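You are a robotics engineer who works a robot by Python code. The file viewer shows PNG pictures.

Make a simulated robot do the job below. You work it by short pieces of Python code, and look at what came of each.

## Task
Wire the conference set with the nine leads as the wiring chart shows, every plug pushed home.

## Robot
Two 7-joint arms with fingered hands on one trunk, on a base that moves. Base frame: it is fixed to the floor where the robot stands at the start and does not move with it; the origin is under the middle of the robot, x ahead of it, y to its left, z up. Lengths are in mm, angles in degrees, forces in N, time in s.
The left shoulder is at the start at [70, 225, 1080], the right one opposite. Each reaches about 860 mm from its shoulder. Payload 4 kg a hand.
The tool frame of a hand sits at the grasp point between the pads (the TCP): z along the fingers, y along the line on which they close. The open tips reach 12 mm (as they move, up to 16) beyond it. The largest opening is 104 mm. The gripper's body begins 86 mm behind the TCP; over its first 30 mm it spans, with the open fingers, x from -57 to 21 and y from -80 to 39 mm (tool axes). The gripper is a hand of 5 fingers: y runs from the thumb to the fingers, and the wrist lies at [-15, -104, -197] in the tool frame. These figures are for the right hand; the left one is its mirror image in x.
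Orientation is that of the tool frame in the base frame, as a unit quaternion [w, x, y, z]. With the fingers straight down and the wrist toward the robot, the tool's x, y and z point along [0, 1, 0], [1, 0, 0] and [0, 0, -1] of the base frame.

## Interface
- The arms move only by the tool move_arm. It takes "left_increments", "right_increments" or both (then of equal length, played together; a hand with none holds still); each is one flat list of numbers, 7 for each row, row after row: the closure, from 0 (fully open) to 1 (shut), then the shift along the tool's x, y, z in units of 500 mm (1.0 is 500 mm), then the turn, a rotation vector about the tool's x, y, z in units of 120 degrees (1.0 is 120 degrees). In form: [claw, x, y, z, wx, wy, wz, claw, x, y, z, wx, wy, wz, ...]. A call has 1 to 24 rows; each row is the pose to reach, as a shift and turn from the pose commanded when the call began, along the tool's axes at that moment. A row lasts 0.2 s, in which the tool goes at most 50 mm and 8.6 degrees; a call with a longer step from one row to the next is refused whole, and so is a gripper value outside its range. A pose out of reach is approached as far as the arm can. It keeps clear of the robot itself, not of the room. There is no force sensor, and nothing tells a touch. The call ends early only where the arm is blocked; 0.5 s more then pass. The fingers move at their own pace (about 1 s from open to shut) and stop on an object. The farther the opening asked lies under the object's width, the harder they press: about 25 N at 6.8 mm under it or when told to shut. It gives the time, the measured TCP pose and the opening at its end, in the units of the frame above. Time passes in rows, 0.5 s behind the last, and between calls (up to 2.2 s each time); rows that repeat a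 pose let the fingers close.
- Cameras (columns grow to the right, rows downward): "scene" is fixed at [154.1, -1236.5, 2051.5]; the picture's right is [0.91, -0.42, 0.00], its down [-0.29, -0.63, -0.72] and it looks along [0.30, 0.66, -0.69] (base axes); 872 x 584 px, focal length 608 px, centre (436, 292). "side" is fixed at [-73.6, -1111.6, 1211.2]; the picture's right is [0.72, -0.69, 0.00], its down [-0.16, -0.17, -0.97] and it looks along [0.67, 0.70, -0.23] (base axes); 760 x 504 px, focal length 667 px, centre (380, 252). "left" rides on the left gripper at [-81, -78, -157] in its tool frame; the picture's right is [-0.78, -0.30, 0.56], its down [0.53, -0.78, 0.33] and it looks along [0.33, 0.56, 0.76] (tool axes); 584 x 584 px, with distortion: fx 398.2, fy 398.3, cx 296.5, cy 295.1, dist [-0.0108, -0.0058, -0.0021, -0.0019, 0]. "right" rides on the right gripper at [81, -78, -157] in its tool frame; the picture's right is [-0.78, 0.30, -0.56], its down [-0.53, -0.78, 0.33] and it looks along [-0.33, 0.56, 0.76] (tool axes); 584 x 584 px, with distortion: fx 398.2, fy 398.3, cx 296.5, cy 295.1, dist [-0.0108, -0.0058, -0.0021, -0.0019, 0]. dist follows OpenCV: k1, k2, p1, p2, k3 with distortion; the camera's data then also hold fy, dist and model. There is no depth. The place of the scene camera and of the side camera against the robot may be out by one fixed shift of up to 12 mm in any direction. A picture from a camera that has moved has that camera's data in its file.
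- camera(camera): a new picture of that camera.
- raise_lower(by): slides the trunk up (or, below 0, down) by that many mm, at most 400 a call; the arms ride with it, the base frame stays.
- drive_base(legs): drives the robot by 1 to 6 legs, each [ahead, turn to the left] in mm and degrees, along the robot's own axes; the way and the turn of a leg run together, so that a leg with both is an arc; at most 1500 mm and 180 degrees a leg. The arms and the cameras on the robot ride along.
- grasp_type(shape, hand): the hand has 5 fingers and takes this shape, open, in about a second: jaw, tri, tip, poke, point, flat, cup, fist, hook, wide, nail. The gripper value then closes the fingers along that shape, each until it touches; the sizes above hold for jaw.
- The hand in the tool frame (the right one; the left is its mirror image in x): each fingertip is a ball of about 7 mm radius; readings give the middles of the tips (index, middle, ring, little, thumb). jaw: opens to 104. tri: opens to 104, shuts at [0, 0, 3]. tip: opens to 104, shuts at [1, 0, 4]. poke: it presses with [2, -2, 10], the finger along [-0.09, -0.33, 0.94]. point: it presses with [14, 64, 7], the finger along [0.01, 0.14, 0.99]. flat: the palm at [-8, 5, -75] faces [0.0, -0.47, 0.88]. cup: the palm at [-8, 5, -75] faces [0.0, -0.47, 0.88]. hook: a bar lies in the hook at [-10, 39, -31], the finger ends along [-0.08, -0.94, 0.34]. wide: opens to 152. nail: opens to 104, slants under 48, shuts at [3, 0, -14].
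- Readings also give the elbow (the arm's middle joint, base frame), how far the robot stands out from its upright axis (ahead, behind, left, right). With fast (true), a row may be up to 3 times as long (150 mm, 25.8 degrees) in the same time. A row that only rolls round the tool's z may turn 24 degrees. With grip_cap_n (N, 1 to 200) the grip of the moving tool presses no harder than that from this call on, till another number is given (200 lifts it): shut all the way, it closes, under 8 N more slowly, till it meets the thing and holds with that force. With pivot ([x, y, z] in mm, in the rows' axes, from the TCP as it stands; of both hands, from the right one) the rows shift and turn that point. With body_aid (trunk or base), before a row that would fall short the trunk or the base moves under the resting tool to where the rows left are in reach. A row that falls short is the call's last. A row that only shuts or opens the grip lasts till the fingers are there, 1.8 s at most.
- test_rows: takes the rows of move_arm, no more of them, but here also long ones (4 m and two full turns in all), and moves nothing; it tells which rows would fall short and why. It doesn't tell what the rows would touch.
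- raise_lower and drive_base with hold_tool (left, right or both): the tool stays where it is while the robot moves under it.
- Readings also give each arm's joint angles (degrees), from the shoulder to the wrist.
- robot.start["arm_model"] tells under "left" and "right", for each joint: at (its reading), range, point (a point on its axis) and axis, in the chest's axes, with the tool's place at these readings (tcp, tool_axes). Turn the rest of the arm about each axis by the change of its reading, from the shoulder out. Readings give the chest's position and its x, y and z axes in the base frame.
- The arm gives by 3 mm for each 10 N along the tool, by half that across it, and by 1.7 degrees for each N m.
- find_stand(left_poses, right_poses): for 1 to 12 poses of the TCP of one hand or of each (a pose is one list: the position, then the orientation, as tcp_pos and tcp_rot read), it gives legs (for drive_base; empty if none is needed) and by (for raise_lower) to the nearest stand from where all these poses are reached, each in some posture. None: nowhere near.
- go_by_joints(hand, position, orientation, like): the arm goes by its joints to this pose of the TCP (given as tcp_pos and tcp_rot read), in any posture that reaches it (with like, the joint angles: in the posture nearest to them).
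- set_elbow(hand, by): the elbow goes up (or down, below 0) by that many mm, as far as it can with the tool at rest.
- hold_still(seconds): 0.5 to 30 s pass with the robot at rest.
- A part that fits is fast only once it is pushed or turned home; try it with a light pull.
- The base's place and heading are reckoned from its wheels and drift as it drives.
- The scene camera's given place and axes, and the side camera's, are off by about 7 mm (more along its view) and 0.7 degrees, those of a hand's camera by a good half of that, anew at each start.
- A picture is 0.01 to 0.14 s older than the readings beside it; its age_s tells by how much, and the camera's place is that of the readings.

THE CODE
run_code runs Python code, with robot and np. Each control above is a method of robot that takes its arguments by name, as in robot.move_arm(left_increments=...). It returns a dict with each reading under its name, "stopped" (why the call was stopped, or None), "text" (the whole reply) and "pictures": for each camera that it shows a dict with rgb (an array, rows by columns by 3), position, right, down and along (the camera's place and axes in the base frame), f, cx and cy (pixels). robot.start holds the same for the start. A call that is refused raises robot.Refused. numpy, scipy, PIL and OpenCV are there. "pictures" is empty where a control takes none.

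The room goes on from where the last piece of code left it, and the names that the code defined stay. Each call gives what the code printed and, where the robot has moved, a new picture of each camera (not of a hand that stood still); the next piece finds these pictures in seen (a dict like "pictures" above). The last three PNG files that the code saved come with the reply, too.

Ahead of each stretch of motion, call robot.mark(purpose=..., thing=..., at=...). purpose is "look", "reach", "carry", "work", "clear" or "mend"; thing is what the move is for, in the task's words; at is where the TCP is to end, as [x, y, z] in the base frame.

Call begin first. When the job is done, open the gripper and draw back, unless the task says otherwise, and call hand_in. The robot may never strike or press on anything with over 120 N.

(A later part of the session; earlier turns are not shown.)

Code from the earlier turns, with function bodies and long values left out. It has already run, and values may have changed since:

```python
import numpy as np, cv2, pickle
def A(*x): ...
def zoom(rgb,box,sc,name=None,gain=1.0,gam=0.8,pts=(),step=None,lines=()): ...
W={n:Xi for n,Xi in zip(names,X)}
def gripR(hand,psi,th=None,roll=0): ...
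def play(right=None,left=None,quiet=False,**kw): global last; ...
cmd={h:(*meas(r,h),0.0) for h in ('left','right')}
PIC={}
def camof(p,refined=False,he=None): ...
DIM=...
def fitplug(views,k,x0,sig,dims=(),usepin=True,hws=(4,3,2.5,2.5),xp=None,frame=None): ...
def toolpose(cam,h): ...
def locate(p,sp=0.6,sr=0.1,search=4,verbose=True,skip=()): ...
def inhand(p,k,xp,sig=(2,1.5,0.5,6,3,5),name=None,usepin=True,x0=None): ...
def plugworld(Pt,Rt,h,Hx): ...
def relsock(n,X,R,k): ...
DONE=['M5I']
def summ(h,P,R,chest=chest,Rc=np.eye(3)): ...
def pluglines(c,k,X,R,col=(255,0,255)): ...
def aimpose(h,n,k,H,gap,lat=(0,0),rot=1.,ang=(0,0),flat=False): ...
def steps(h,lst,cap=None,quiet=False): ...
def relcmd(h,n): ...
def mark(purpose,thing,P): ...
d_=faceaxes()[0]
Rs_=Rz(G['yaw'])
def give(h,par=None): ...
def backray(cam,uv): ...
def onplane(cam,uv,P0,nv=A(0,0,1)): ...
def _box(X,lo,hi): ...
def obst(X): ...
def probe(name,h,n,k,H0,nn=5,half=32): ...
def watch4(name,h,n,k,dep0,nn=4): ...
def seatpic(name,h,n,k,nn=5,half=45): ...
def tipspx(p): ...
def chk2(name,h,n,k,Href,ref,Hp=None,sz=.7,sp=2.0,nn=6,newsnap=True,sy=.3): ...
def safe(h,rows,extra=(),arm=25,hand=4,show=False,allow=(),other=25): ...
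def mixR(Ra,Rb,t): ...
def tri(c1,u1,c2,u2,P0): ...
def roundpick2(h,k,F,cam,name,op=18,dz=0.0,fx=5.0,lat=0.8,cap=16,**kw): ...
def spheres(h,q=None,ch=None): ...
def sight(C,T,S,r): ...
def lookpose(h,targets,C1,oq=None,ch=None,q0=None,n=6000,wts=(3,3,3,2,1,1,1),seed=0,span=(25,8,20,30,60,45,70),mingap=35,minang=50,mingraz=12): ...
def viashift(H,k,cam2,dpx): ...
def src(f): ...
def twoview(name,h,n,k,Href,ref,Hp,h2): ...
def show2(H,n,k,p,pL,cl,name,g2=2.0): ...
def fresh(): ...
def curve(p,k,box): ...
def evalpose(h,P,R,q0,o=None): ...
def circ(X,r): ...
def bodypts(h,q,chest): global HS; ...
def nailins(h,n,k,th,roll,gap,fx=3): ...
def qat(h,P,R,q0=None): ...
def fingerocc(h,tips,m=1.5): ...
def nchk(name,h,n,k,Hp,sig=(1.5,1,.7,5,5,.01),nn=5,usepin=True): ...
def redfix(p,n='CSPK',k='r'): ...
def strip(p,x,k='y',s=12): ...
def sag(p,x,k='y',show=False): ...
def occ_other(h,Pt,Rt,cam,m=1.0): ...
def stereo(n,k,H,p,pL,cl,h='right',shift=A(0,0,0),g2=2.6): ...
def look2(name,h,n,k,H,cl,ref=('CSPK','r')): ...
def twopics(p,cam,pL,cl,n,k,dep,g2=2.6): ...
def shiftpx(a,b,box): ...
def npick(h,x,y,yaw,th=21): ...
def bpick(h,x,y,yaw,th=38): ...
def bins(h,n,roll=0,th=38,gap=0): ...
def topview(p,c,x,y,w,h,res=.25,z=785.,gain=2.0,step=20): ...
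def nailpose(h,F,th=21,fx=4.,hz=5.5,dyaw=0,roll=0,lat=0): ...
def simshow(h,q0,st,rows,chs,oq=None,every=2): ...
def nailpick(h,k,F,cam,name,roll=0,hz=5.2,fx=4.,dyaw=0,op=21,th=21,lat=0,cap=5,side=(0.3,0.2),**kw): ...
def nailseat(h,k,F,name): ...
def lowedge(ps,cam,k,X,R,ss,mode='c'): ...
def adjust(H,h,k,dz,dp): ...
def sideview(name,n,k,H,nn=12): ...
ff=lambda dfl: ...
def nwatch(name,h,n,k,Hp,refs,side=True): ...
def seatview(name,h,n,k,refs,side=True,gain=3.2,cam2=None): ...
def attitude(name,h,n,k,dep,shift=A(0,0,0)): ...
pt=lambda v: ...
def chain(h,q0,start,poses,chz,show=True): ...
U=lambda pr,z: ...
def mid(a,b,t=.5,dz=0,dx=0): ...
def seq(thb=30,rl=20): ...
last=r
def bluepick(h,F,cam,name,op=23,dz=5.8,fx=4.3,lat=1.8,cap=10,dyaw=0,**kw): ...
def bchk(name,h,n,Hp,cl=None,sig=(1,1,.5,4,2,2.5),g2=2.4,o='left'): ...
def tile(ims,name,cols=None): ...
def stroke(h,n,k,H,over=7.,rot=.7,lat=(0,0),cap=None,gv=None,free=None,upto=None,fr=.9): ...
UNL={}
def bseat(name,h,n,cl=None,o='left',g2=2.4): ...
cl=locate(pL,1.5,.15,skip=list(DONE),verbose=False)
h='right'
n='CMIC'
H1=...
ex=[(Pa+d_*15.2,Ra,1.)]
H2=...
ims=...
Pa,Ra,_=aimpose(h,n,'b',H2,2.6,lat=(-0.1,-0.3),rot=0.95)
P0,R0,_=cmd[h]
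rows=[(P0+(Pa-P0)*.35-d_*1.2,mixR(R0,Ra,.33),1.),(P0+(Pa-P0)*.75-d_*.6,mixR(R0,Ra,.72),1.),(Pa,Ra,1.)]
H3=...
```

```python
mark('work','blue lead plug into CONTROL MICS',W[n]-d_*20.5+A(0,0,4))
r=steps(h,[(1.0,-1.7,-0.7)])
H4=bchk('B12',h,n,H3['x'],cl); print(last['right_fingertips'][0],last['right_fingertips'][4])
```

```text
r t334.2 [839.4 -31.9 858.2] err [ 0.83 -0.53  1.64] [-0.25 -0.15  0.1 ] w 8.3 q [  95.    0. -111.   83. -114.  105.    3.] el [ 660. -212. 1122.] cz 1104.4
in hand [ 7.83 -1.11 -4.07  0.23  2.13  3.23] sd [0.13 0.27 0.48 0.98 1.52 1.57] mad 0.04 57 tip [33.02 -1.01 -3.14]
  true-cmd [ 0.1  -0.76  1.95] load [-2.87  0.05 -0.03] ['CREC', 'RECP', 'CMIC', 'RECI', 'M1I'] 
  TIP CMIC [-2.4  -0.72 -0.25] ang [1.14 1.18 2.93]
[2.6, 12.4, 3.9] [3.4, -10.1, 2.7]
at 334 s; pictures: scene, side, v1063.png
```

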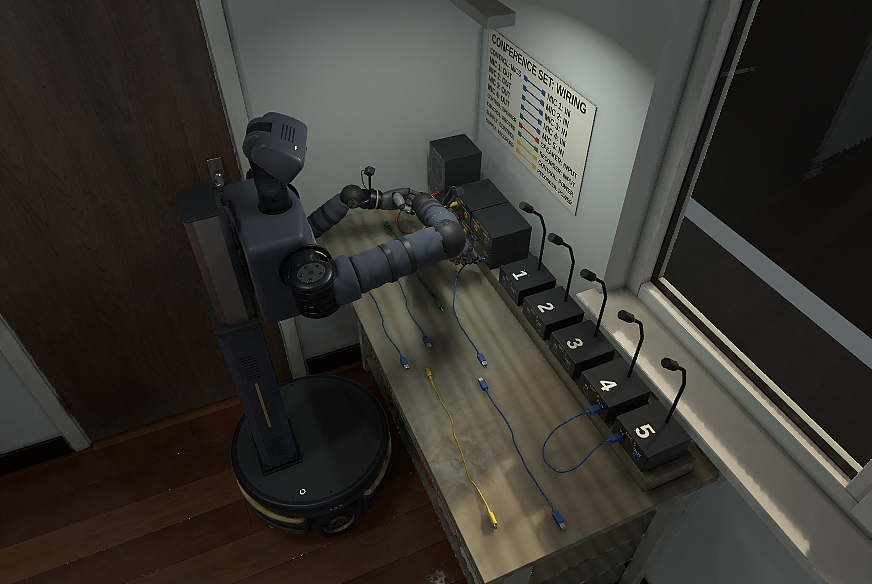

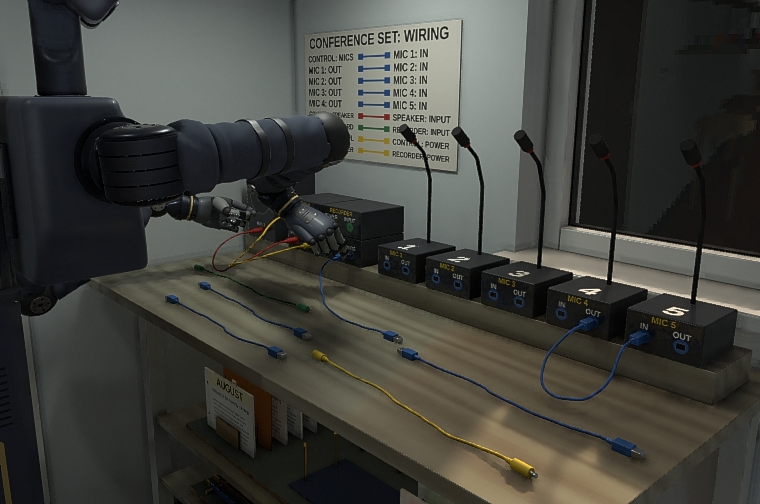

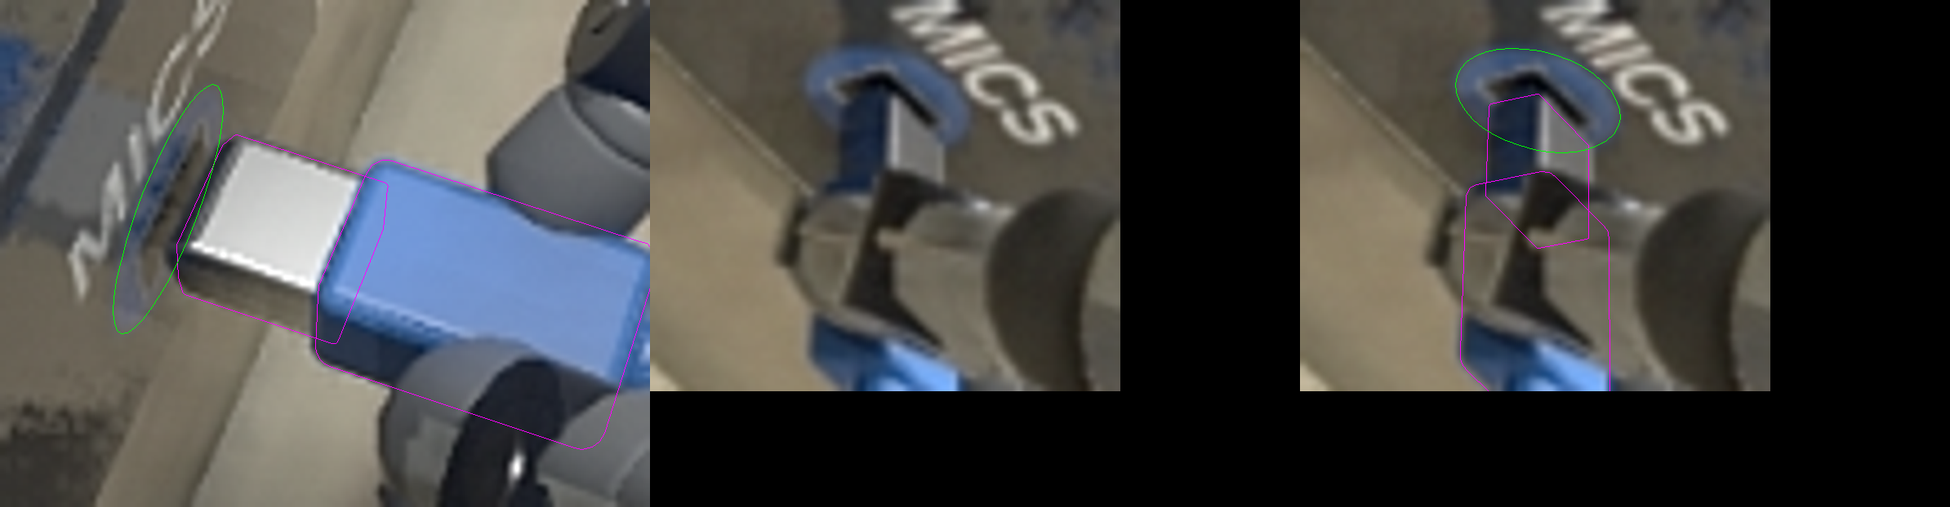

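```python
r=steps(h,[(1.8,0.4,0),(5.0,0.4,-0.1)])
H5=bchk('B13',h,n,H4['x'],cl); print(last['right_fingertips'][0],last['right_fingertips'][4])
```

```text
r t334.9 [843.5 -32.8 858.2] err [-0.08 -1.69  1.74] [-0.25 -0.15  0.1 ] w 8.3 q [  95.    0. -111.   82. -114.  105.    2.] el [ 655. -207. 1123.] cz 1104.4
in hand [ 7.37 -1.   -4.13  0.69  2.14  2.85] sd [0.14 0.28 0.48 0.98 1.71 1.74] mad 0.03 51 tip [32.55 -0.7  -3.19]
  true-cmd [-0.16 -0.97  2.02] load [-2.87 -2.25 -0.03] ['CREC', 'RECP', 'CMIC', 'RECI'] 
  TIP CMIC [ 1.86 -0.23 -0.32] ang [1.6  1.19 2.58]
[2.6, 12.4, 3.9] [3.4, -10.1, 2.7]
at 335 s; pictures: scene, right, side, v1064.png
```

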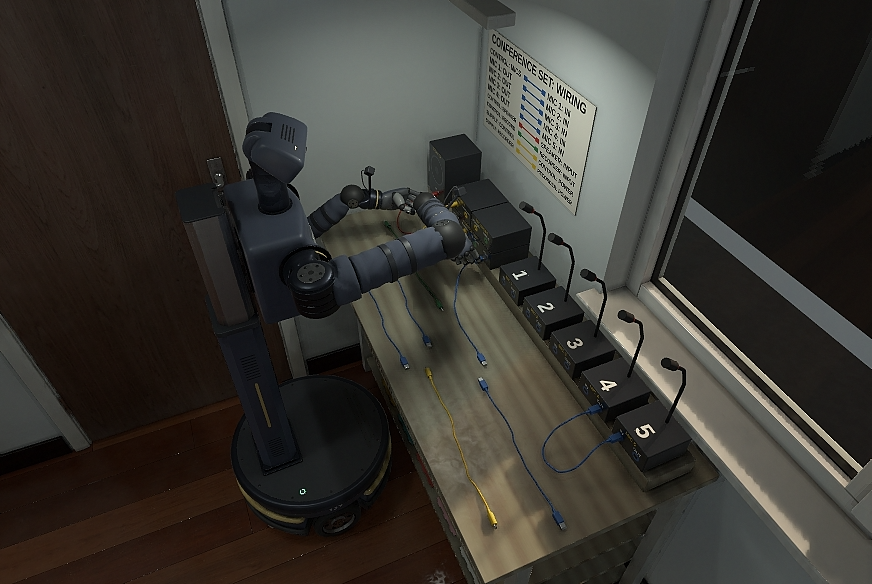

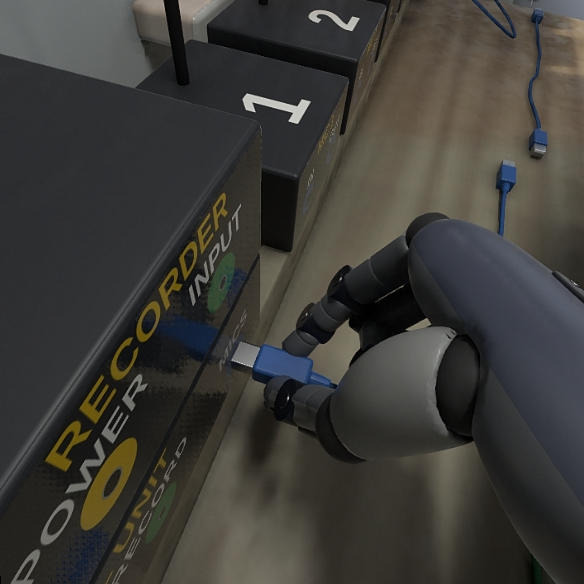

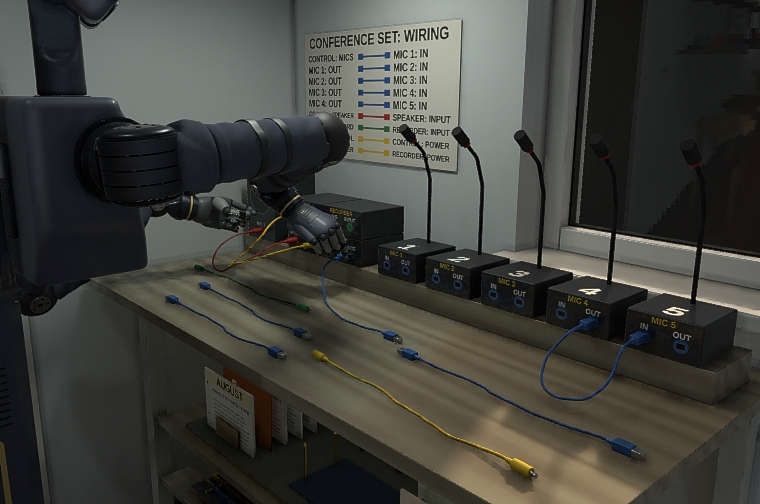

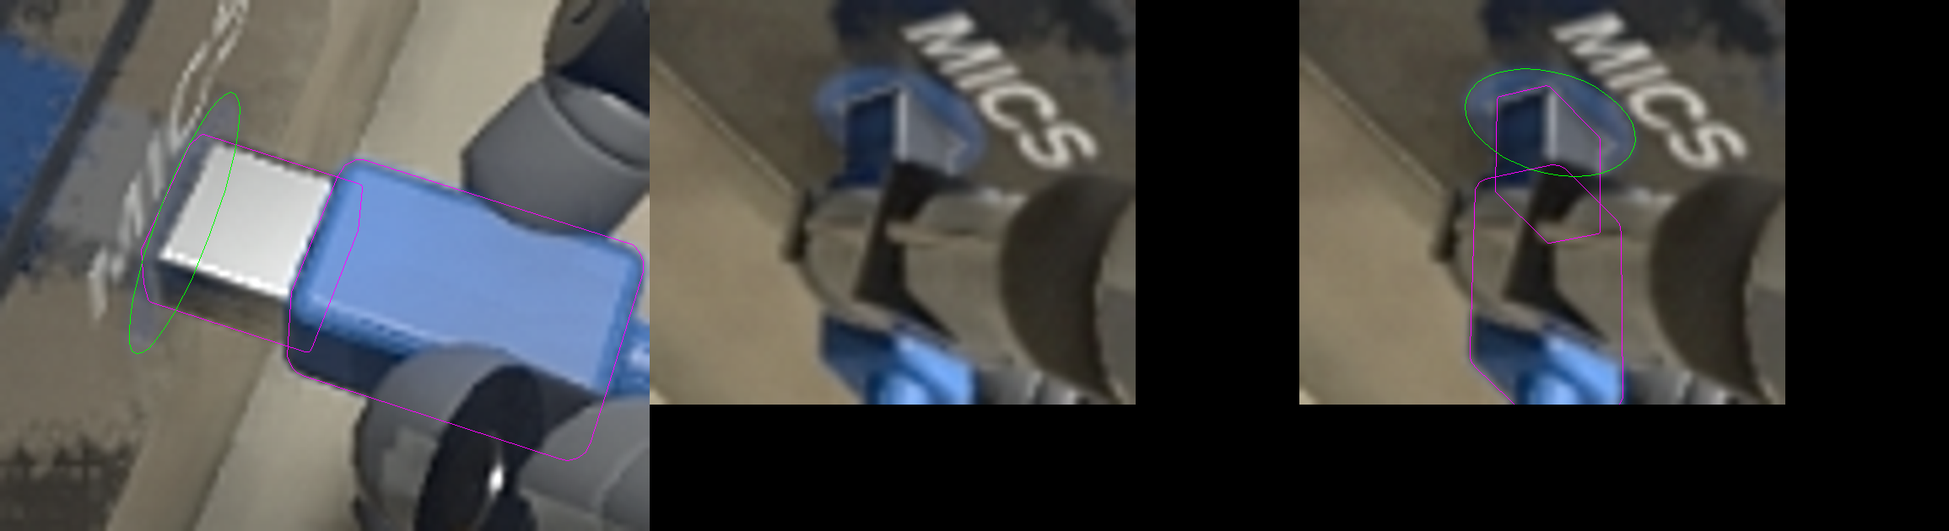

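```python
print(give(h)[:2])
r=steps(h,[(2.0,-0.05,0),(4.0,-0.2,0.1)])
H6=bchk('B14',h,n,H5['x'],cl); print(last['right_fingertips'][0],last['right_fingertips'][4])
```

```text
(array([-1.  ,  0.17, -0.11]), np.float64(0.24313784750541878))
r t335.6 [847.1 -32.6 858.9] err [-0.47 -1.17  2.34] [-0.25 -0.15  0.1 ] w 8.3 q [  95.    0. -111.   81. -114.  105.    2.] el [ 658. -206. 1122.] cz 1102.7
in hand [ 6.69 -0.94 -4.16  1.46  2.47  2.35] sd [0.12 0.25 0.46 0.89 1.24 1.64] mad 0.05 61 tip [31.86 -0.3  -3.08]
  true-cmd [-1.65 -0.65  2.33] load [-2.3  -4.54 -0.03] ['CREC', 'RECP', 'CMIC', 'RECI'] 
  TIP CMIC [3.68 0.25 0.18] ang [2.3  1.44 2.11]
[2.6, 12.4, 3.9] [1.6, -10.7, 2.9]
at 336 s; pictures: scene, side, v1065.png
```

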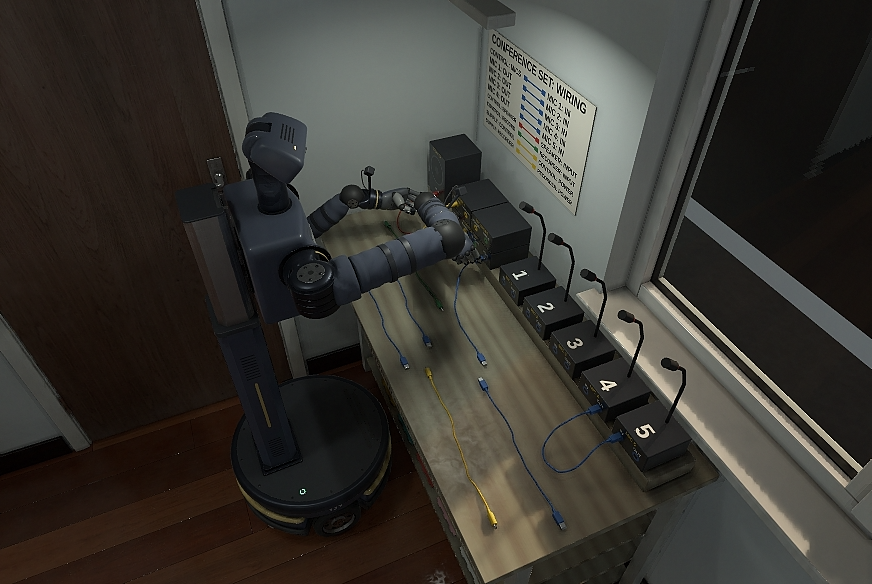

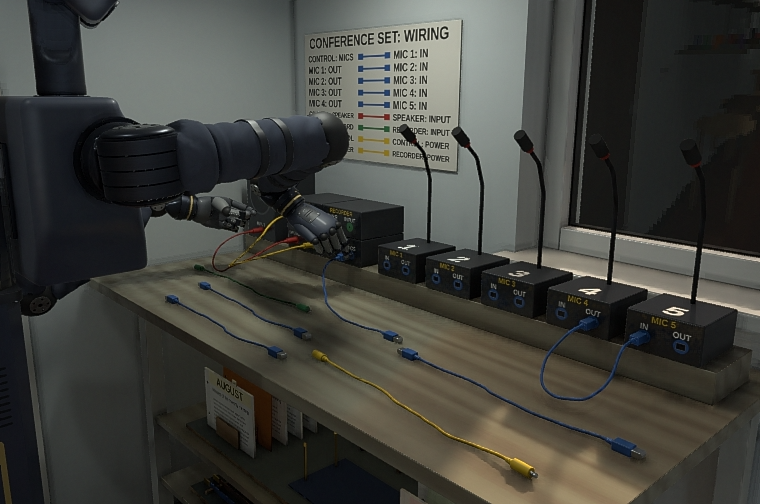

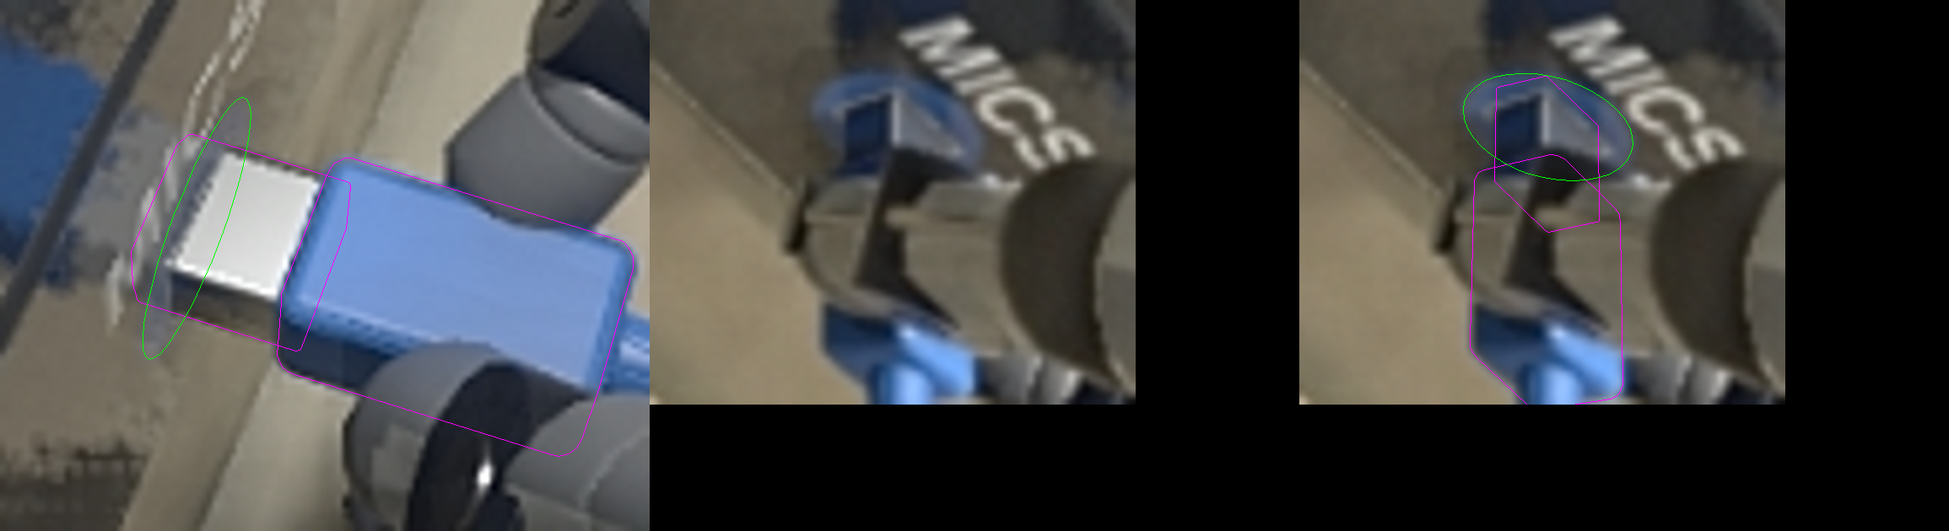

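```python
UNL[n]=relcmd(h,n)+A(8.8-3.2,0.2,0)
r=steps(h,[(3.5,0,0.2),(7.0,-0.1,0.35),(10.2,-0.2,0.5),(13.0,-0.4,0.7)],cap=15)
cam,Pt,Rt=bseat('B15',h,n,cl); print(last['right_fingertips'][0],last['right_fingertips'][4])
```

```text
r t336.7 [856.4 -32.3 860.2] err [-4.15 -0.11  2.94] [-0.28  0.1   0.21] w 7.3 q [  95.   -0. -111.   79. -114.  104.   -0.] el [ 656. -207. 1125.] cz 1104.8
  true-cmd [-4.73 -0.11  3.28] cmd [-13.48   0.35   2.18] load [-2.87 -9.12 -0.03] pinch [-16.56  -0.81   2.43] ['RECP', 'RECI'] [  95.   -0. -111.   79. -114.  104.   -0.]
[-0.3, 13.3, 4.0] [0.0, -11.2, 2.9]
at 337 s; pictures: scene, right, side, v1066.png
```

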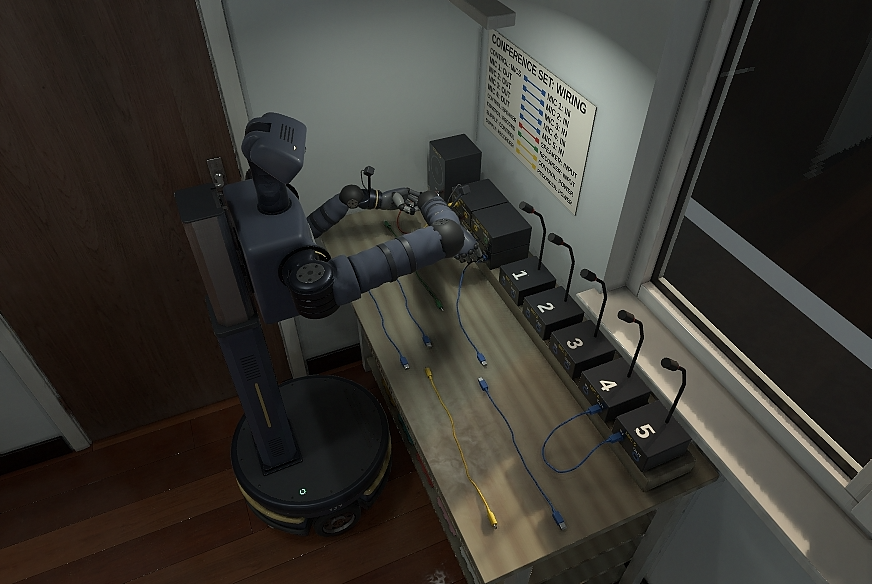

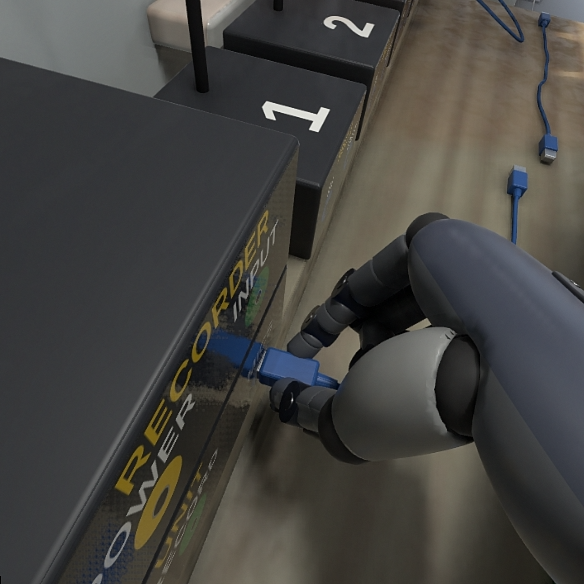

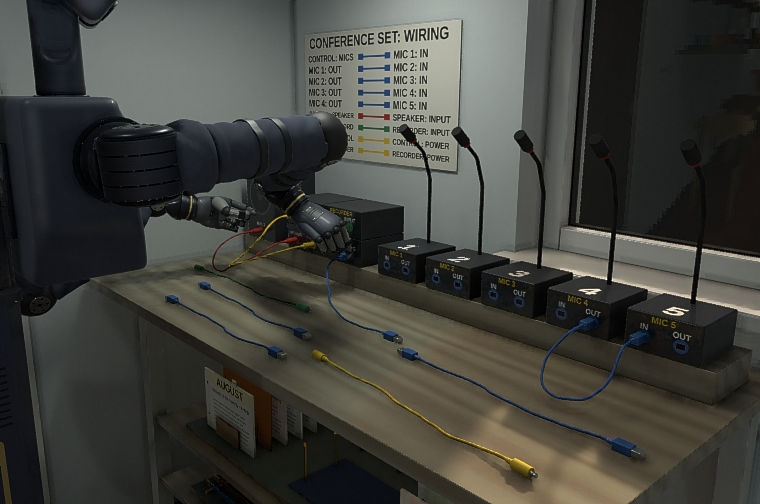

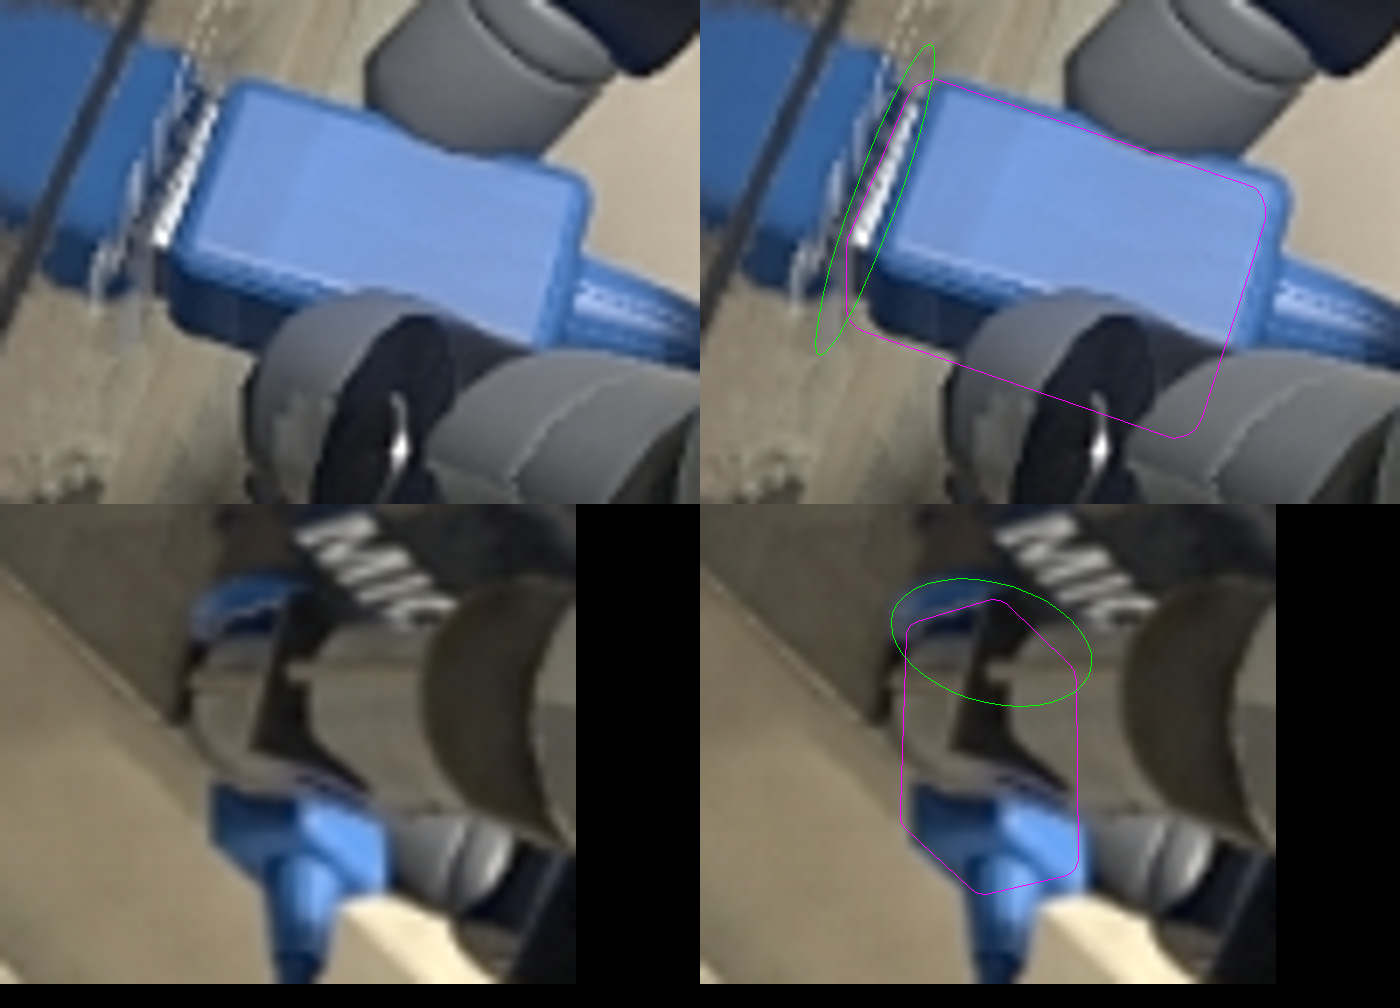

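```python
r=steps(h,[(1.0,0,-0.9),(3.5,-0.2,-0.9)],cap=17)
cam,Pt,Rt=bseat('B16',h,n,cl); print(last['right_fingertips'][0],last['right_fingertips'][4])
```

```text
r t337.7 [859.9 -30.9 860.5] err [-4.15  1.59  4.14] [-0.39 -0.04  0.18] w 7.9 q [  95.   -1. -112.   78. -114.  103.   -1.] el [ 655. -203. 1121.] cz 1104.8
  true-cmd [-4.26  0.62  4.27] cmd [-9.98  0.15  1.28] load [ -2.87 -11.99   1.11] pinch [-13.04  -0.19   2.13] ['RECP', 'RECI'] [  95.   -1. -112.   78. -114.  103.   -1.]
[-0.3, 13.3, 4.0] [-1.2, -11.4, 3.1]
at 338 s; pictures: scene, right, side, v1067.png
```

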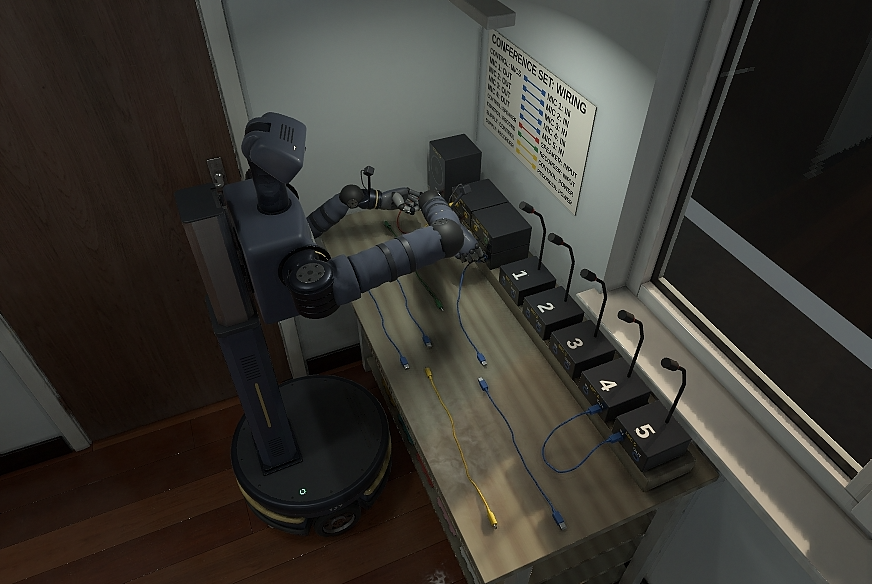

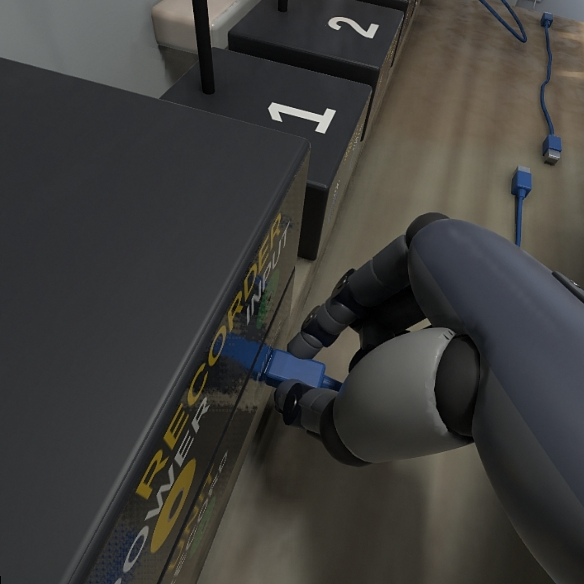

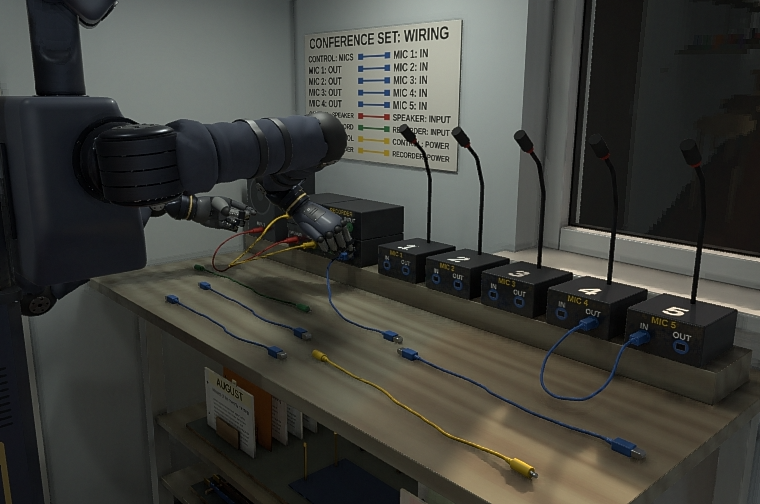

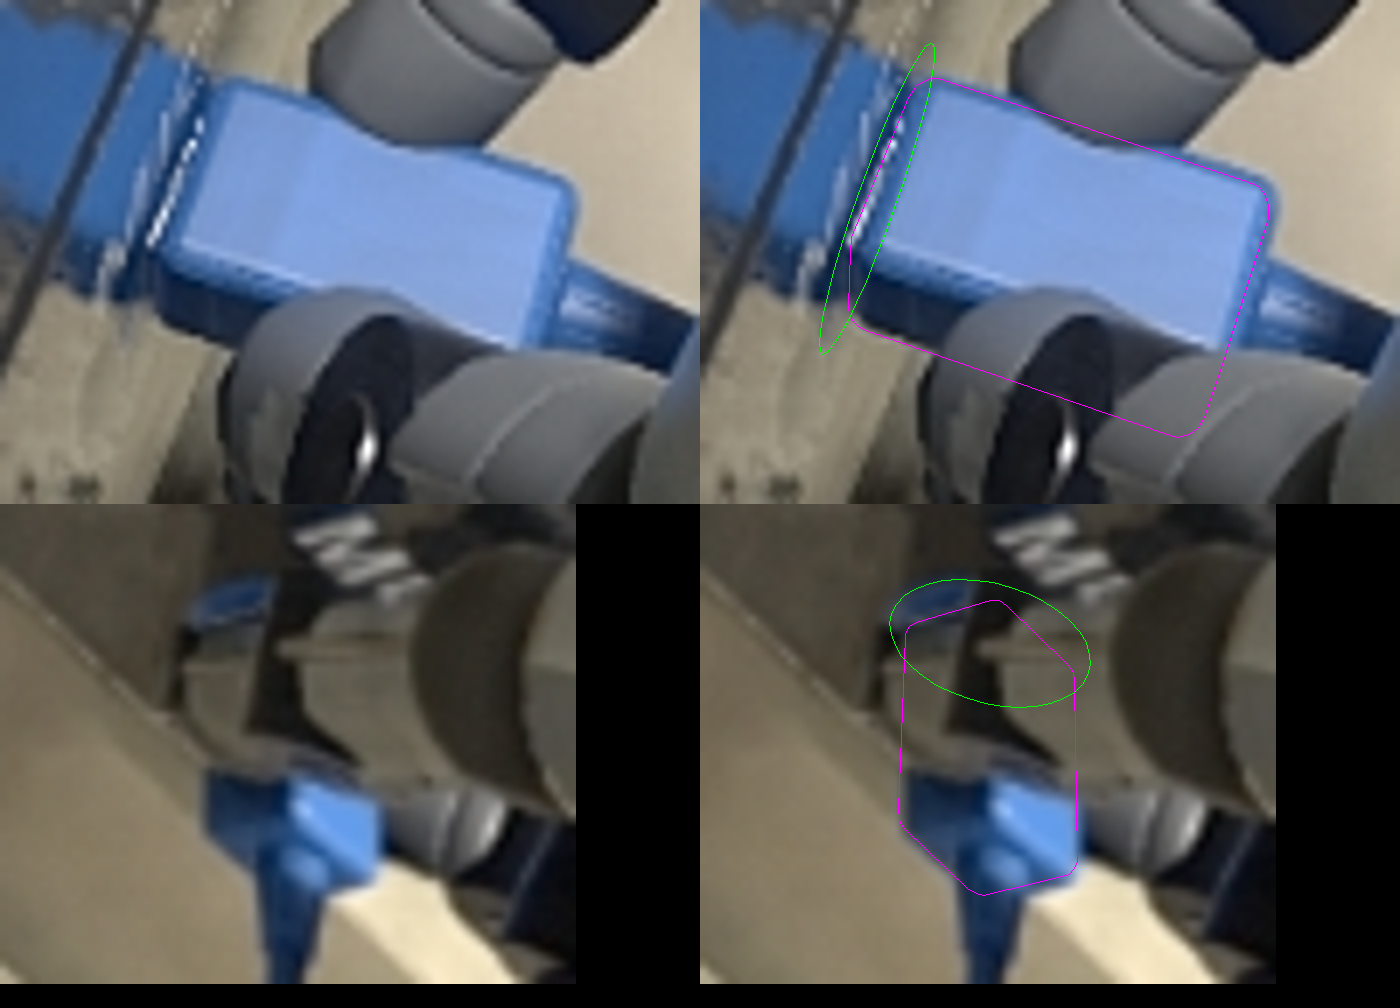

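```python
print([(k,p['r']['clock']) for k,p in PIC.items() if 'r' in p and p['r']['clock']<140 and p.get('h')=='right'])
for nm in ('B15','B16'):
    p=PIC[nm]; cam=camof(p,True); pL=PIC[nm+'L']; cL=camof(pL,True)
    X=W[n]-d_*(DIM['b']['L']+0.8)
    Pt,Rt=toolpose(cam,h)
    Rw=Rt@gripR(h,0).T; xin=np.r_[Rw.T@(X-Pt),1,0,0]
    Hn=inhand(p,'b',xin,sig=(2,1,.5,3,2,1.5),usepin=False); X,R=plugworld(Pt,Rt,h,Hn['x']); print(nm,relsock(n,X,R,'b'))
```

```text
[('h1', 9.3), ('g1', 11.0), ('c1', 12.5), ('c2', 14.0), ('c3', 14.7), ('t1', 21.0), ('i1', 35.5), ('i2', 36.5), ('i3', 38.0), ('i4', 40.1), ('i5', 42.0), ('i6', 43.1), ('i7', 43.9), ('i8', 45.4), ('i9', 46.2), ('r1', 48.6), ('m1', 51.7), ('h2', 55.2), ('c4', 57.9), ('j1', 62.7), ('j2', 63.7), ('j3a', 64.9), ('j4', 64.9), ('j5', 65.8), ('j6', 66.6), ('j7', 67.7), ('j8', 69.6), ('j9', 70.2), ('j10', 71.0), ('j11', 72.8), ('n0right', 72.8), ('hRa', 80.0), ('gRa', 83.5), ('eCSPK', 90.7), ('nRa', 95.8), ('tRa', 99.0), ('gRa2', 99.7), ('gRa3', 100.8), ('gRa4', 100.8), ('gRa5', 101.9), ('iRa1', 106.8), ('iRa2', 107.7), ('iRa3', 108.7), ('iRa4', 109.6), ('iRa5', 111.6), ('iRa6', 113.5), ('hRa2', 116.4), ('gRa6', 118.4), ('gRa7', 119.9), ('hRa3', 119.9), ('gRa8', 122.3), ('iRb1', 126.0), ('iRb2', 127.0), ('iRb3', 128.1), ('iRb4', 129.0), ('iRb5', 129.7), ('iRb6', 130.4), ('iRb7', 131.3), ('iRb8', 132.1), ('iRb9', 133.0), ('iRb10', 134.9), ('iRb11', 137.0), ('iRb12', 138.3), ('iRb13', 139.4), ('z0', 139.4)]
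in hand [ 4.1  -1.14 -5.11  1.36  0.81  0.66] sd [0.12 0.26 0.46 0.92 1.44 1.27] mad 0.07 57 tip [29.29 -0.54 -4.75]
B15 (array([10.98,  0.13,  0.06]), array([ 2.26, -0.47,  0.38]))
in hand [11.79 -1.28 -5.37 -1.38 -0.01 -0.49] sd [0.25 0.24 0.47 1.29 1.86 1.12] mad 0.17 56 tip [36.98 -1.89 -5.38]
B16 (array([22.66, -0.57, -0.5 ]), array([-0.47, -1.06, -0.83]))
at 338 s; pictures: none, as the robot has not moved
```

```python
p=PIC['B16']; cam=camof(p,True); pL=PIC['B16L']; cL=camof(pL,True)
import inspect
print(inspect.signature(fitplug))
Pt,Rt=toolpose(cam,h); Rw=Rt@gripR(h,0).T; X=W[n]-d_*(12.7+0.5); xin=np.r_[Rw.T@(X-Pt),0,0,0]
try:
    Hn=inhand(p,'b',xin,sig=(1,1,.5,3,2,1.5),usepin=False,x0=xin); X,R=plugworld(Pt,Rt,h,Hn['x']); print(relsock(n,X,R,'b'))
except Exception as e: print('err',e)
ims=[]
for nm,nn_ in (('i8','M5I'),('i9','M5I'),('j10','M4O'),('j9','M4O'),('B15','CMIC'),('B16','CMIC')):
    p=PIC[nm]
    if 'dpose' not in p: locate(p,1.5,.15,verbose=False)
    c_=camof(p,True); X=W[nn_]-d_*12.7; c=c_.proj(X); g=200/np.percentile(p['rgb'][330:430,200:400],98)
    ims.append(zoom(p['rgb'],(*(c-A(44,32)),*(c+A(44,32))),7,None,g,lines=pluglines(c_,'b',X,Rs_)[:1]))
tile(ims,fresh(),cols=3)
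```

```text
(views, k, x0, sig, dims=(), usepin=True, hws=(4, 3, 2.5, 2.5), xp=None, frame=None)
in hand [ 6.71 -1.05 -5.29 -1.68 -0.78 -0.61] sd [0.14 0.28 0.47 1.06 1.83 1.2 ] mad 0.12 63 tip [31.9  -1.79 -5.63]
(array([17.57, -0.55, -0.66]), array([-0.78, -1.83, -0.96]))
at 338 s; pictures: v1068.png
```

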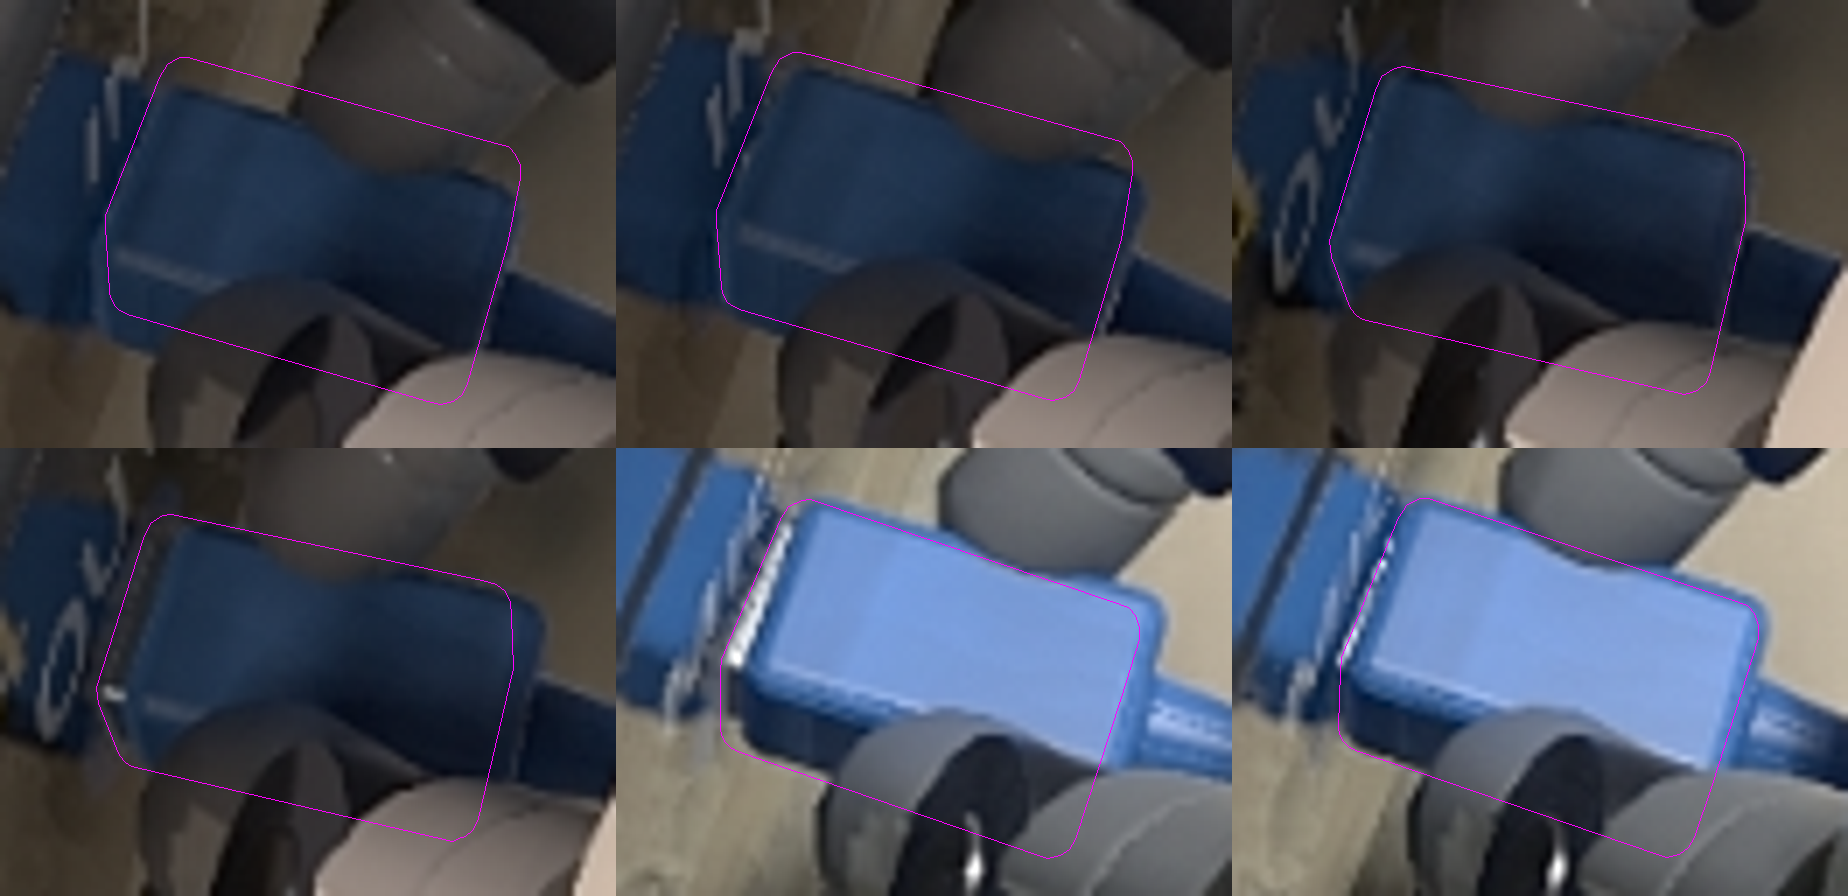

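```python
r=steps(h,[(0.3,-0.2,-0.4),(2.2,-0.4,-0.4)],cap=23)
cam,Pt,Rt=bseat('B17',h,n,cl); print(last['right_fingertips'][0],last['right_fingertips'][4])
```

```text
r t338.2 [860.1 -30.7 860.5] err [-6.14  2.25  4.54] [-0.42  0.1   0.29] w 8.4 q [  95.   -1. -112.   78. -114.  103.   -1.] el [ 659. -201. 1124.] cz 1103.8
  true-cmd [-6.3   1.25  4.68] cmd [-7.78 -0.25  0.88] load [ -4.02 -14.28   0.54] pinch [-12.88   0.04   2.14] ['RECP', 'RECI'] [  95.   -1. -112.   78. -114.  103.   -1.]
[-0.3, 13.3, 4.0] [-1.2, -11.4, 3.1]
at 338 s; pictures: scene, side, v1069.png
```

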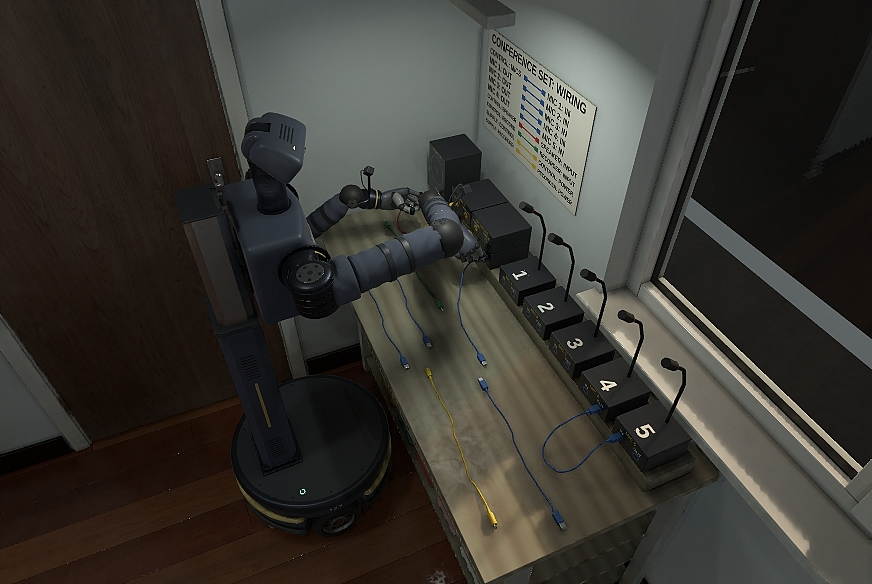

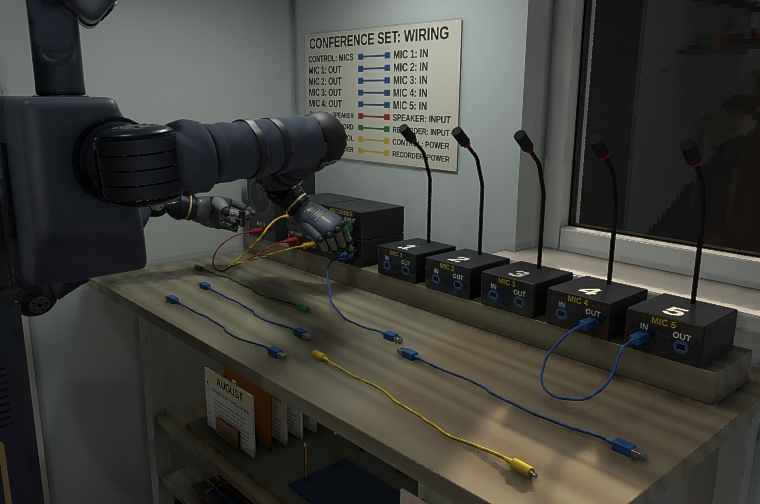

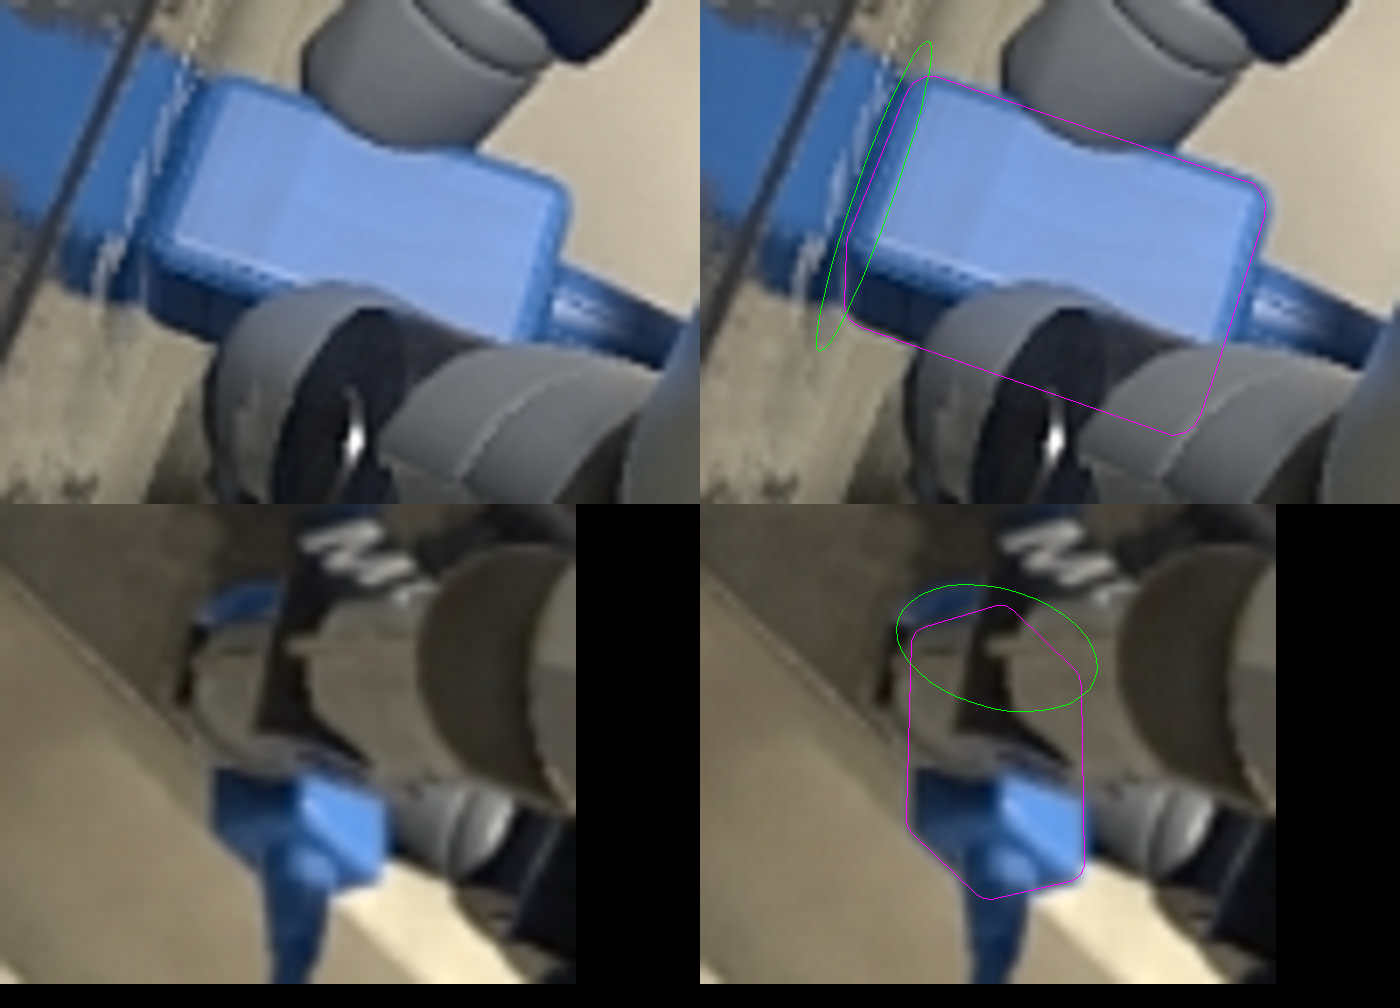

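```python
DONE.append('CMIC')
unl=A(-14.5,1.5,3.3)
P,R,c=cmd[h]; P1=W[n]+Rs_@unl
Pw=P1-R[:,2]*60+A(-10,0,10)
q0=last['right_joint angles']; chz=last['chest position'][2]
Pg,Rg=npick(h,693,-95.5,-91.6)
print(Pg, summ(h,Pg,Rg,A(258.6,1,chz)))
for th,roll in ((21,0),(21,10),(21,-10),(28,0)):
    Pg_,Rg_=nailpose(h,dict(X=A(693,-95.5,0),x=A(0,0,0,-91.6)),th,4,5.,0,roll)
    print(th,roll,summ(h,Pg_,Rg_,A(258.6,1,chz)))
Ph=Pg+A(0,10,45)
Pm,Rm=A(745,-60,900),gripR(h,-45,24,12)
Pp,Rp=Pg+A(0,-240,25),gripR(h,-88,21)
Pi,Ri=nailins(h,'CREC','g',21,20,40)
res=chain(h,q0,cmd[h],[('release',[(P1,R),(Pw,R)]),('hoverG',[(Pm,Rm),(Ph,Rg)]),('pick',[(Pg,Rg)]),('pull',[(Pg+A(0,-20,20),Rg),(Pp,Rp)]),('CREC',[(A(720,-200,850),gripR(h,-45,21,12)),(Pi,Ri)]),('in',[nailins(h,'CREC','g',21,20,-14)])],chz)
```

```text
[692.04 -94.08 773.48] pos 90..140 | neg 90..140
21 0 pos 90..140 | neg 90..140
21 10 pos 80..140 | neg 80..140
21 -10 pos 105..140 | neg 105..140
28 0 pos 100..140 | neg 100..140
release   [ 101.    3. -106.   90. -109.  111.    4.] el [ 654. -220. 1160.] err 0 m 4/4 step 5 j2min -0 {'plinth': 18, 'stack': 5}
hoverG    [ 83.  11. -99.  76. -66. 110.  76.] el [ 653. -269. 1061.] err 0 m 0/5 step 8 j2min 3 {}
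pick      [  79.   12. -101.   73.  -70.  107.   73.] el [ 649. -271. 1039.] err 0 m 6/8 step 1 j2min 11 {}
pull      [  85.   45. -106.   90.  -80.  111.   51.] el [ 575. -442. 1079.] err 0 m 4/4 step 6 j2min 13 {}
CREC      [  91.    2. -102.   83. -106.   95.    4.] el [ 659. -214. 1106.] err 0 m 4/20 step 6 j2min 2 {}
in        [  91.   -1. -102.   70. -107.   92.   -6.] el [ 658. -198. 1103.] err 0 m 20/22 step 5 j2min -1 {'plinth': 5, 'stack': 4}
at 338 s; pictures: none, as the robot has not moved
```

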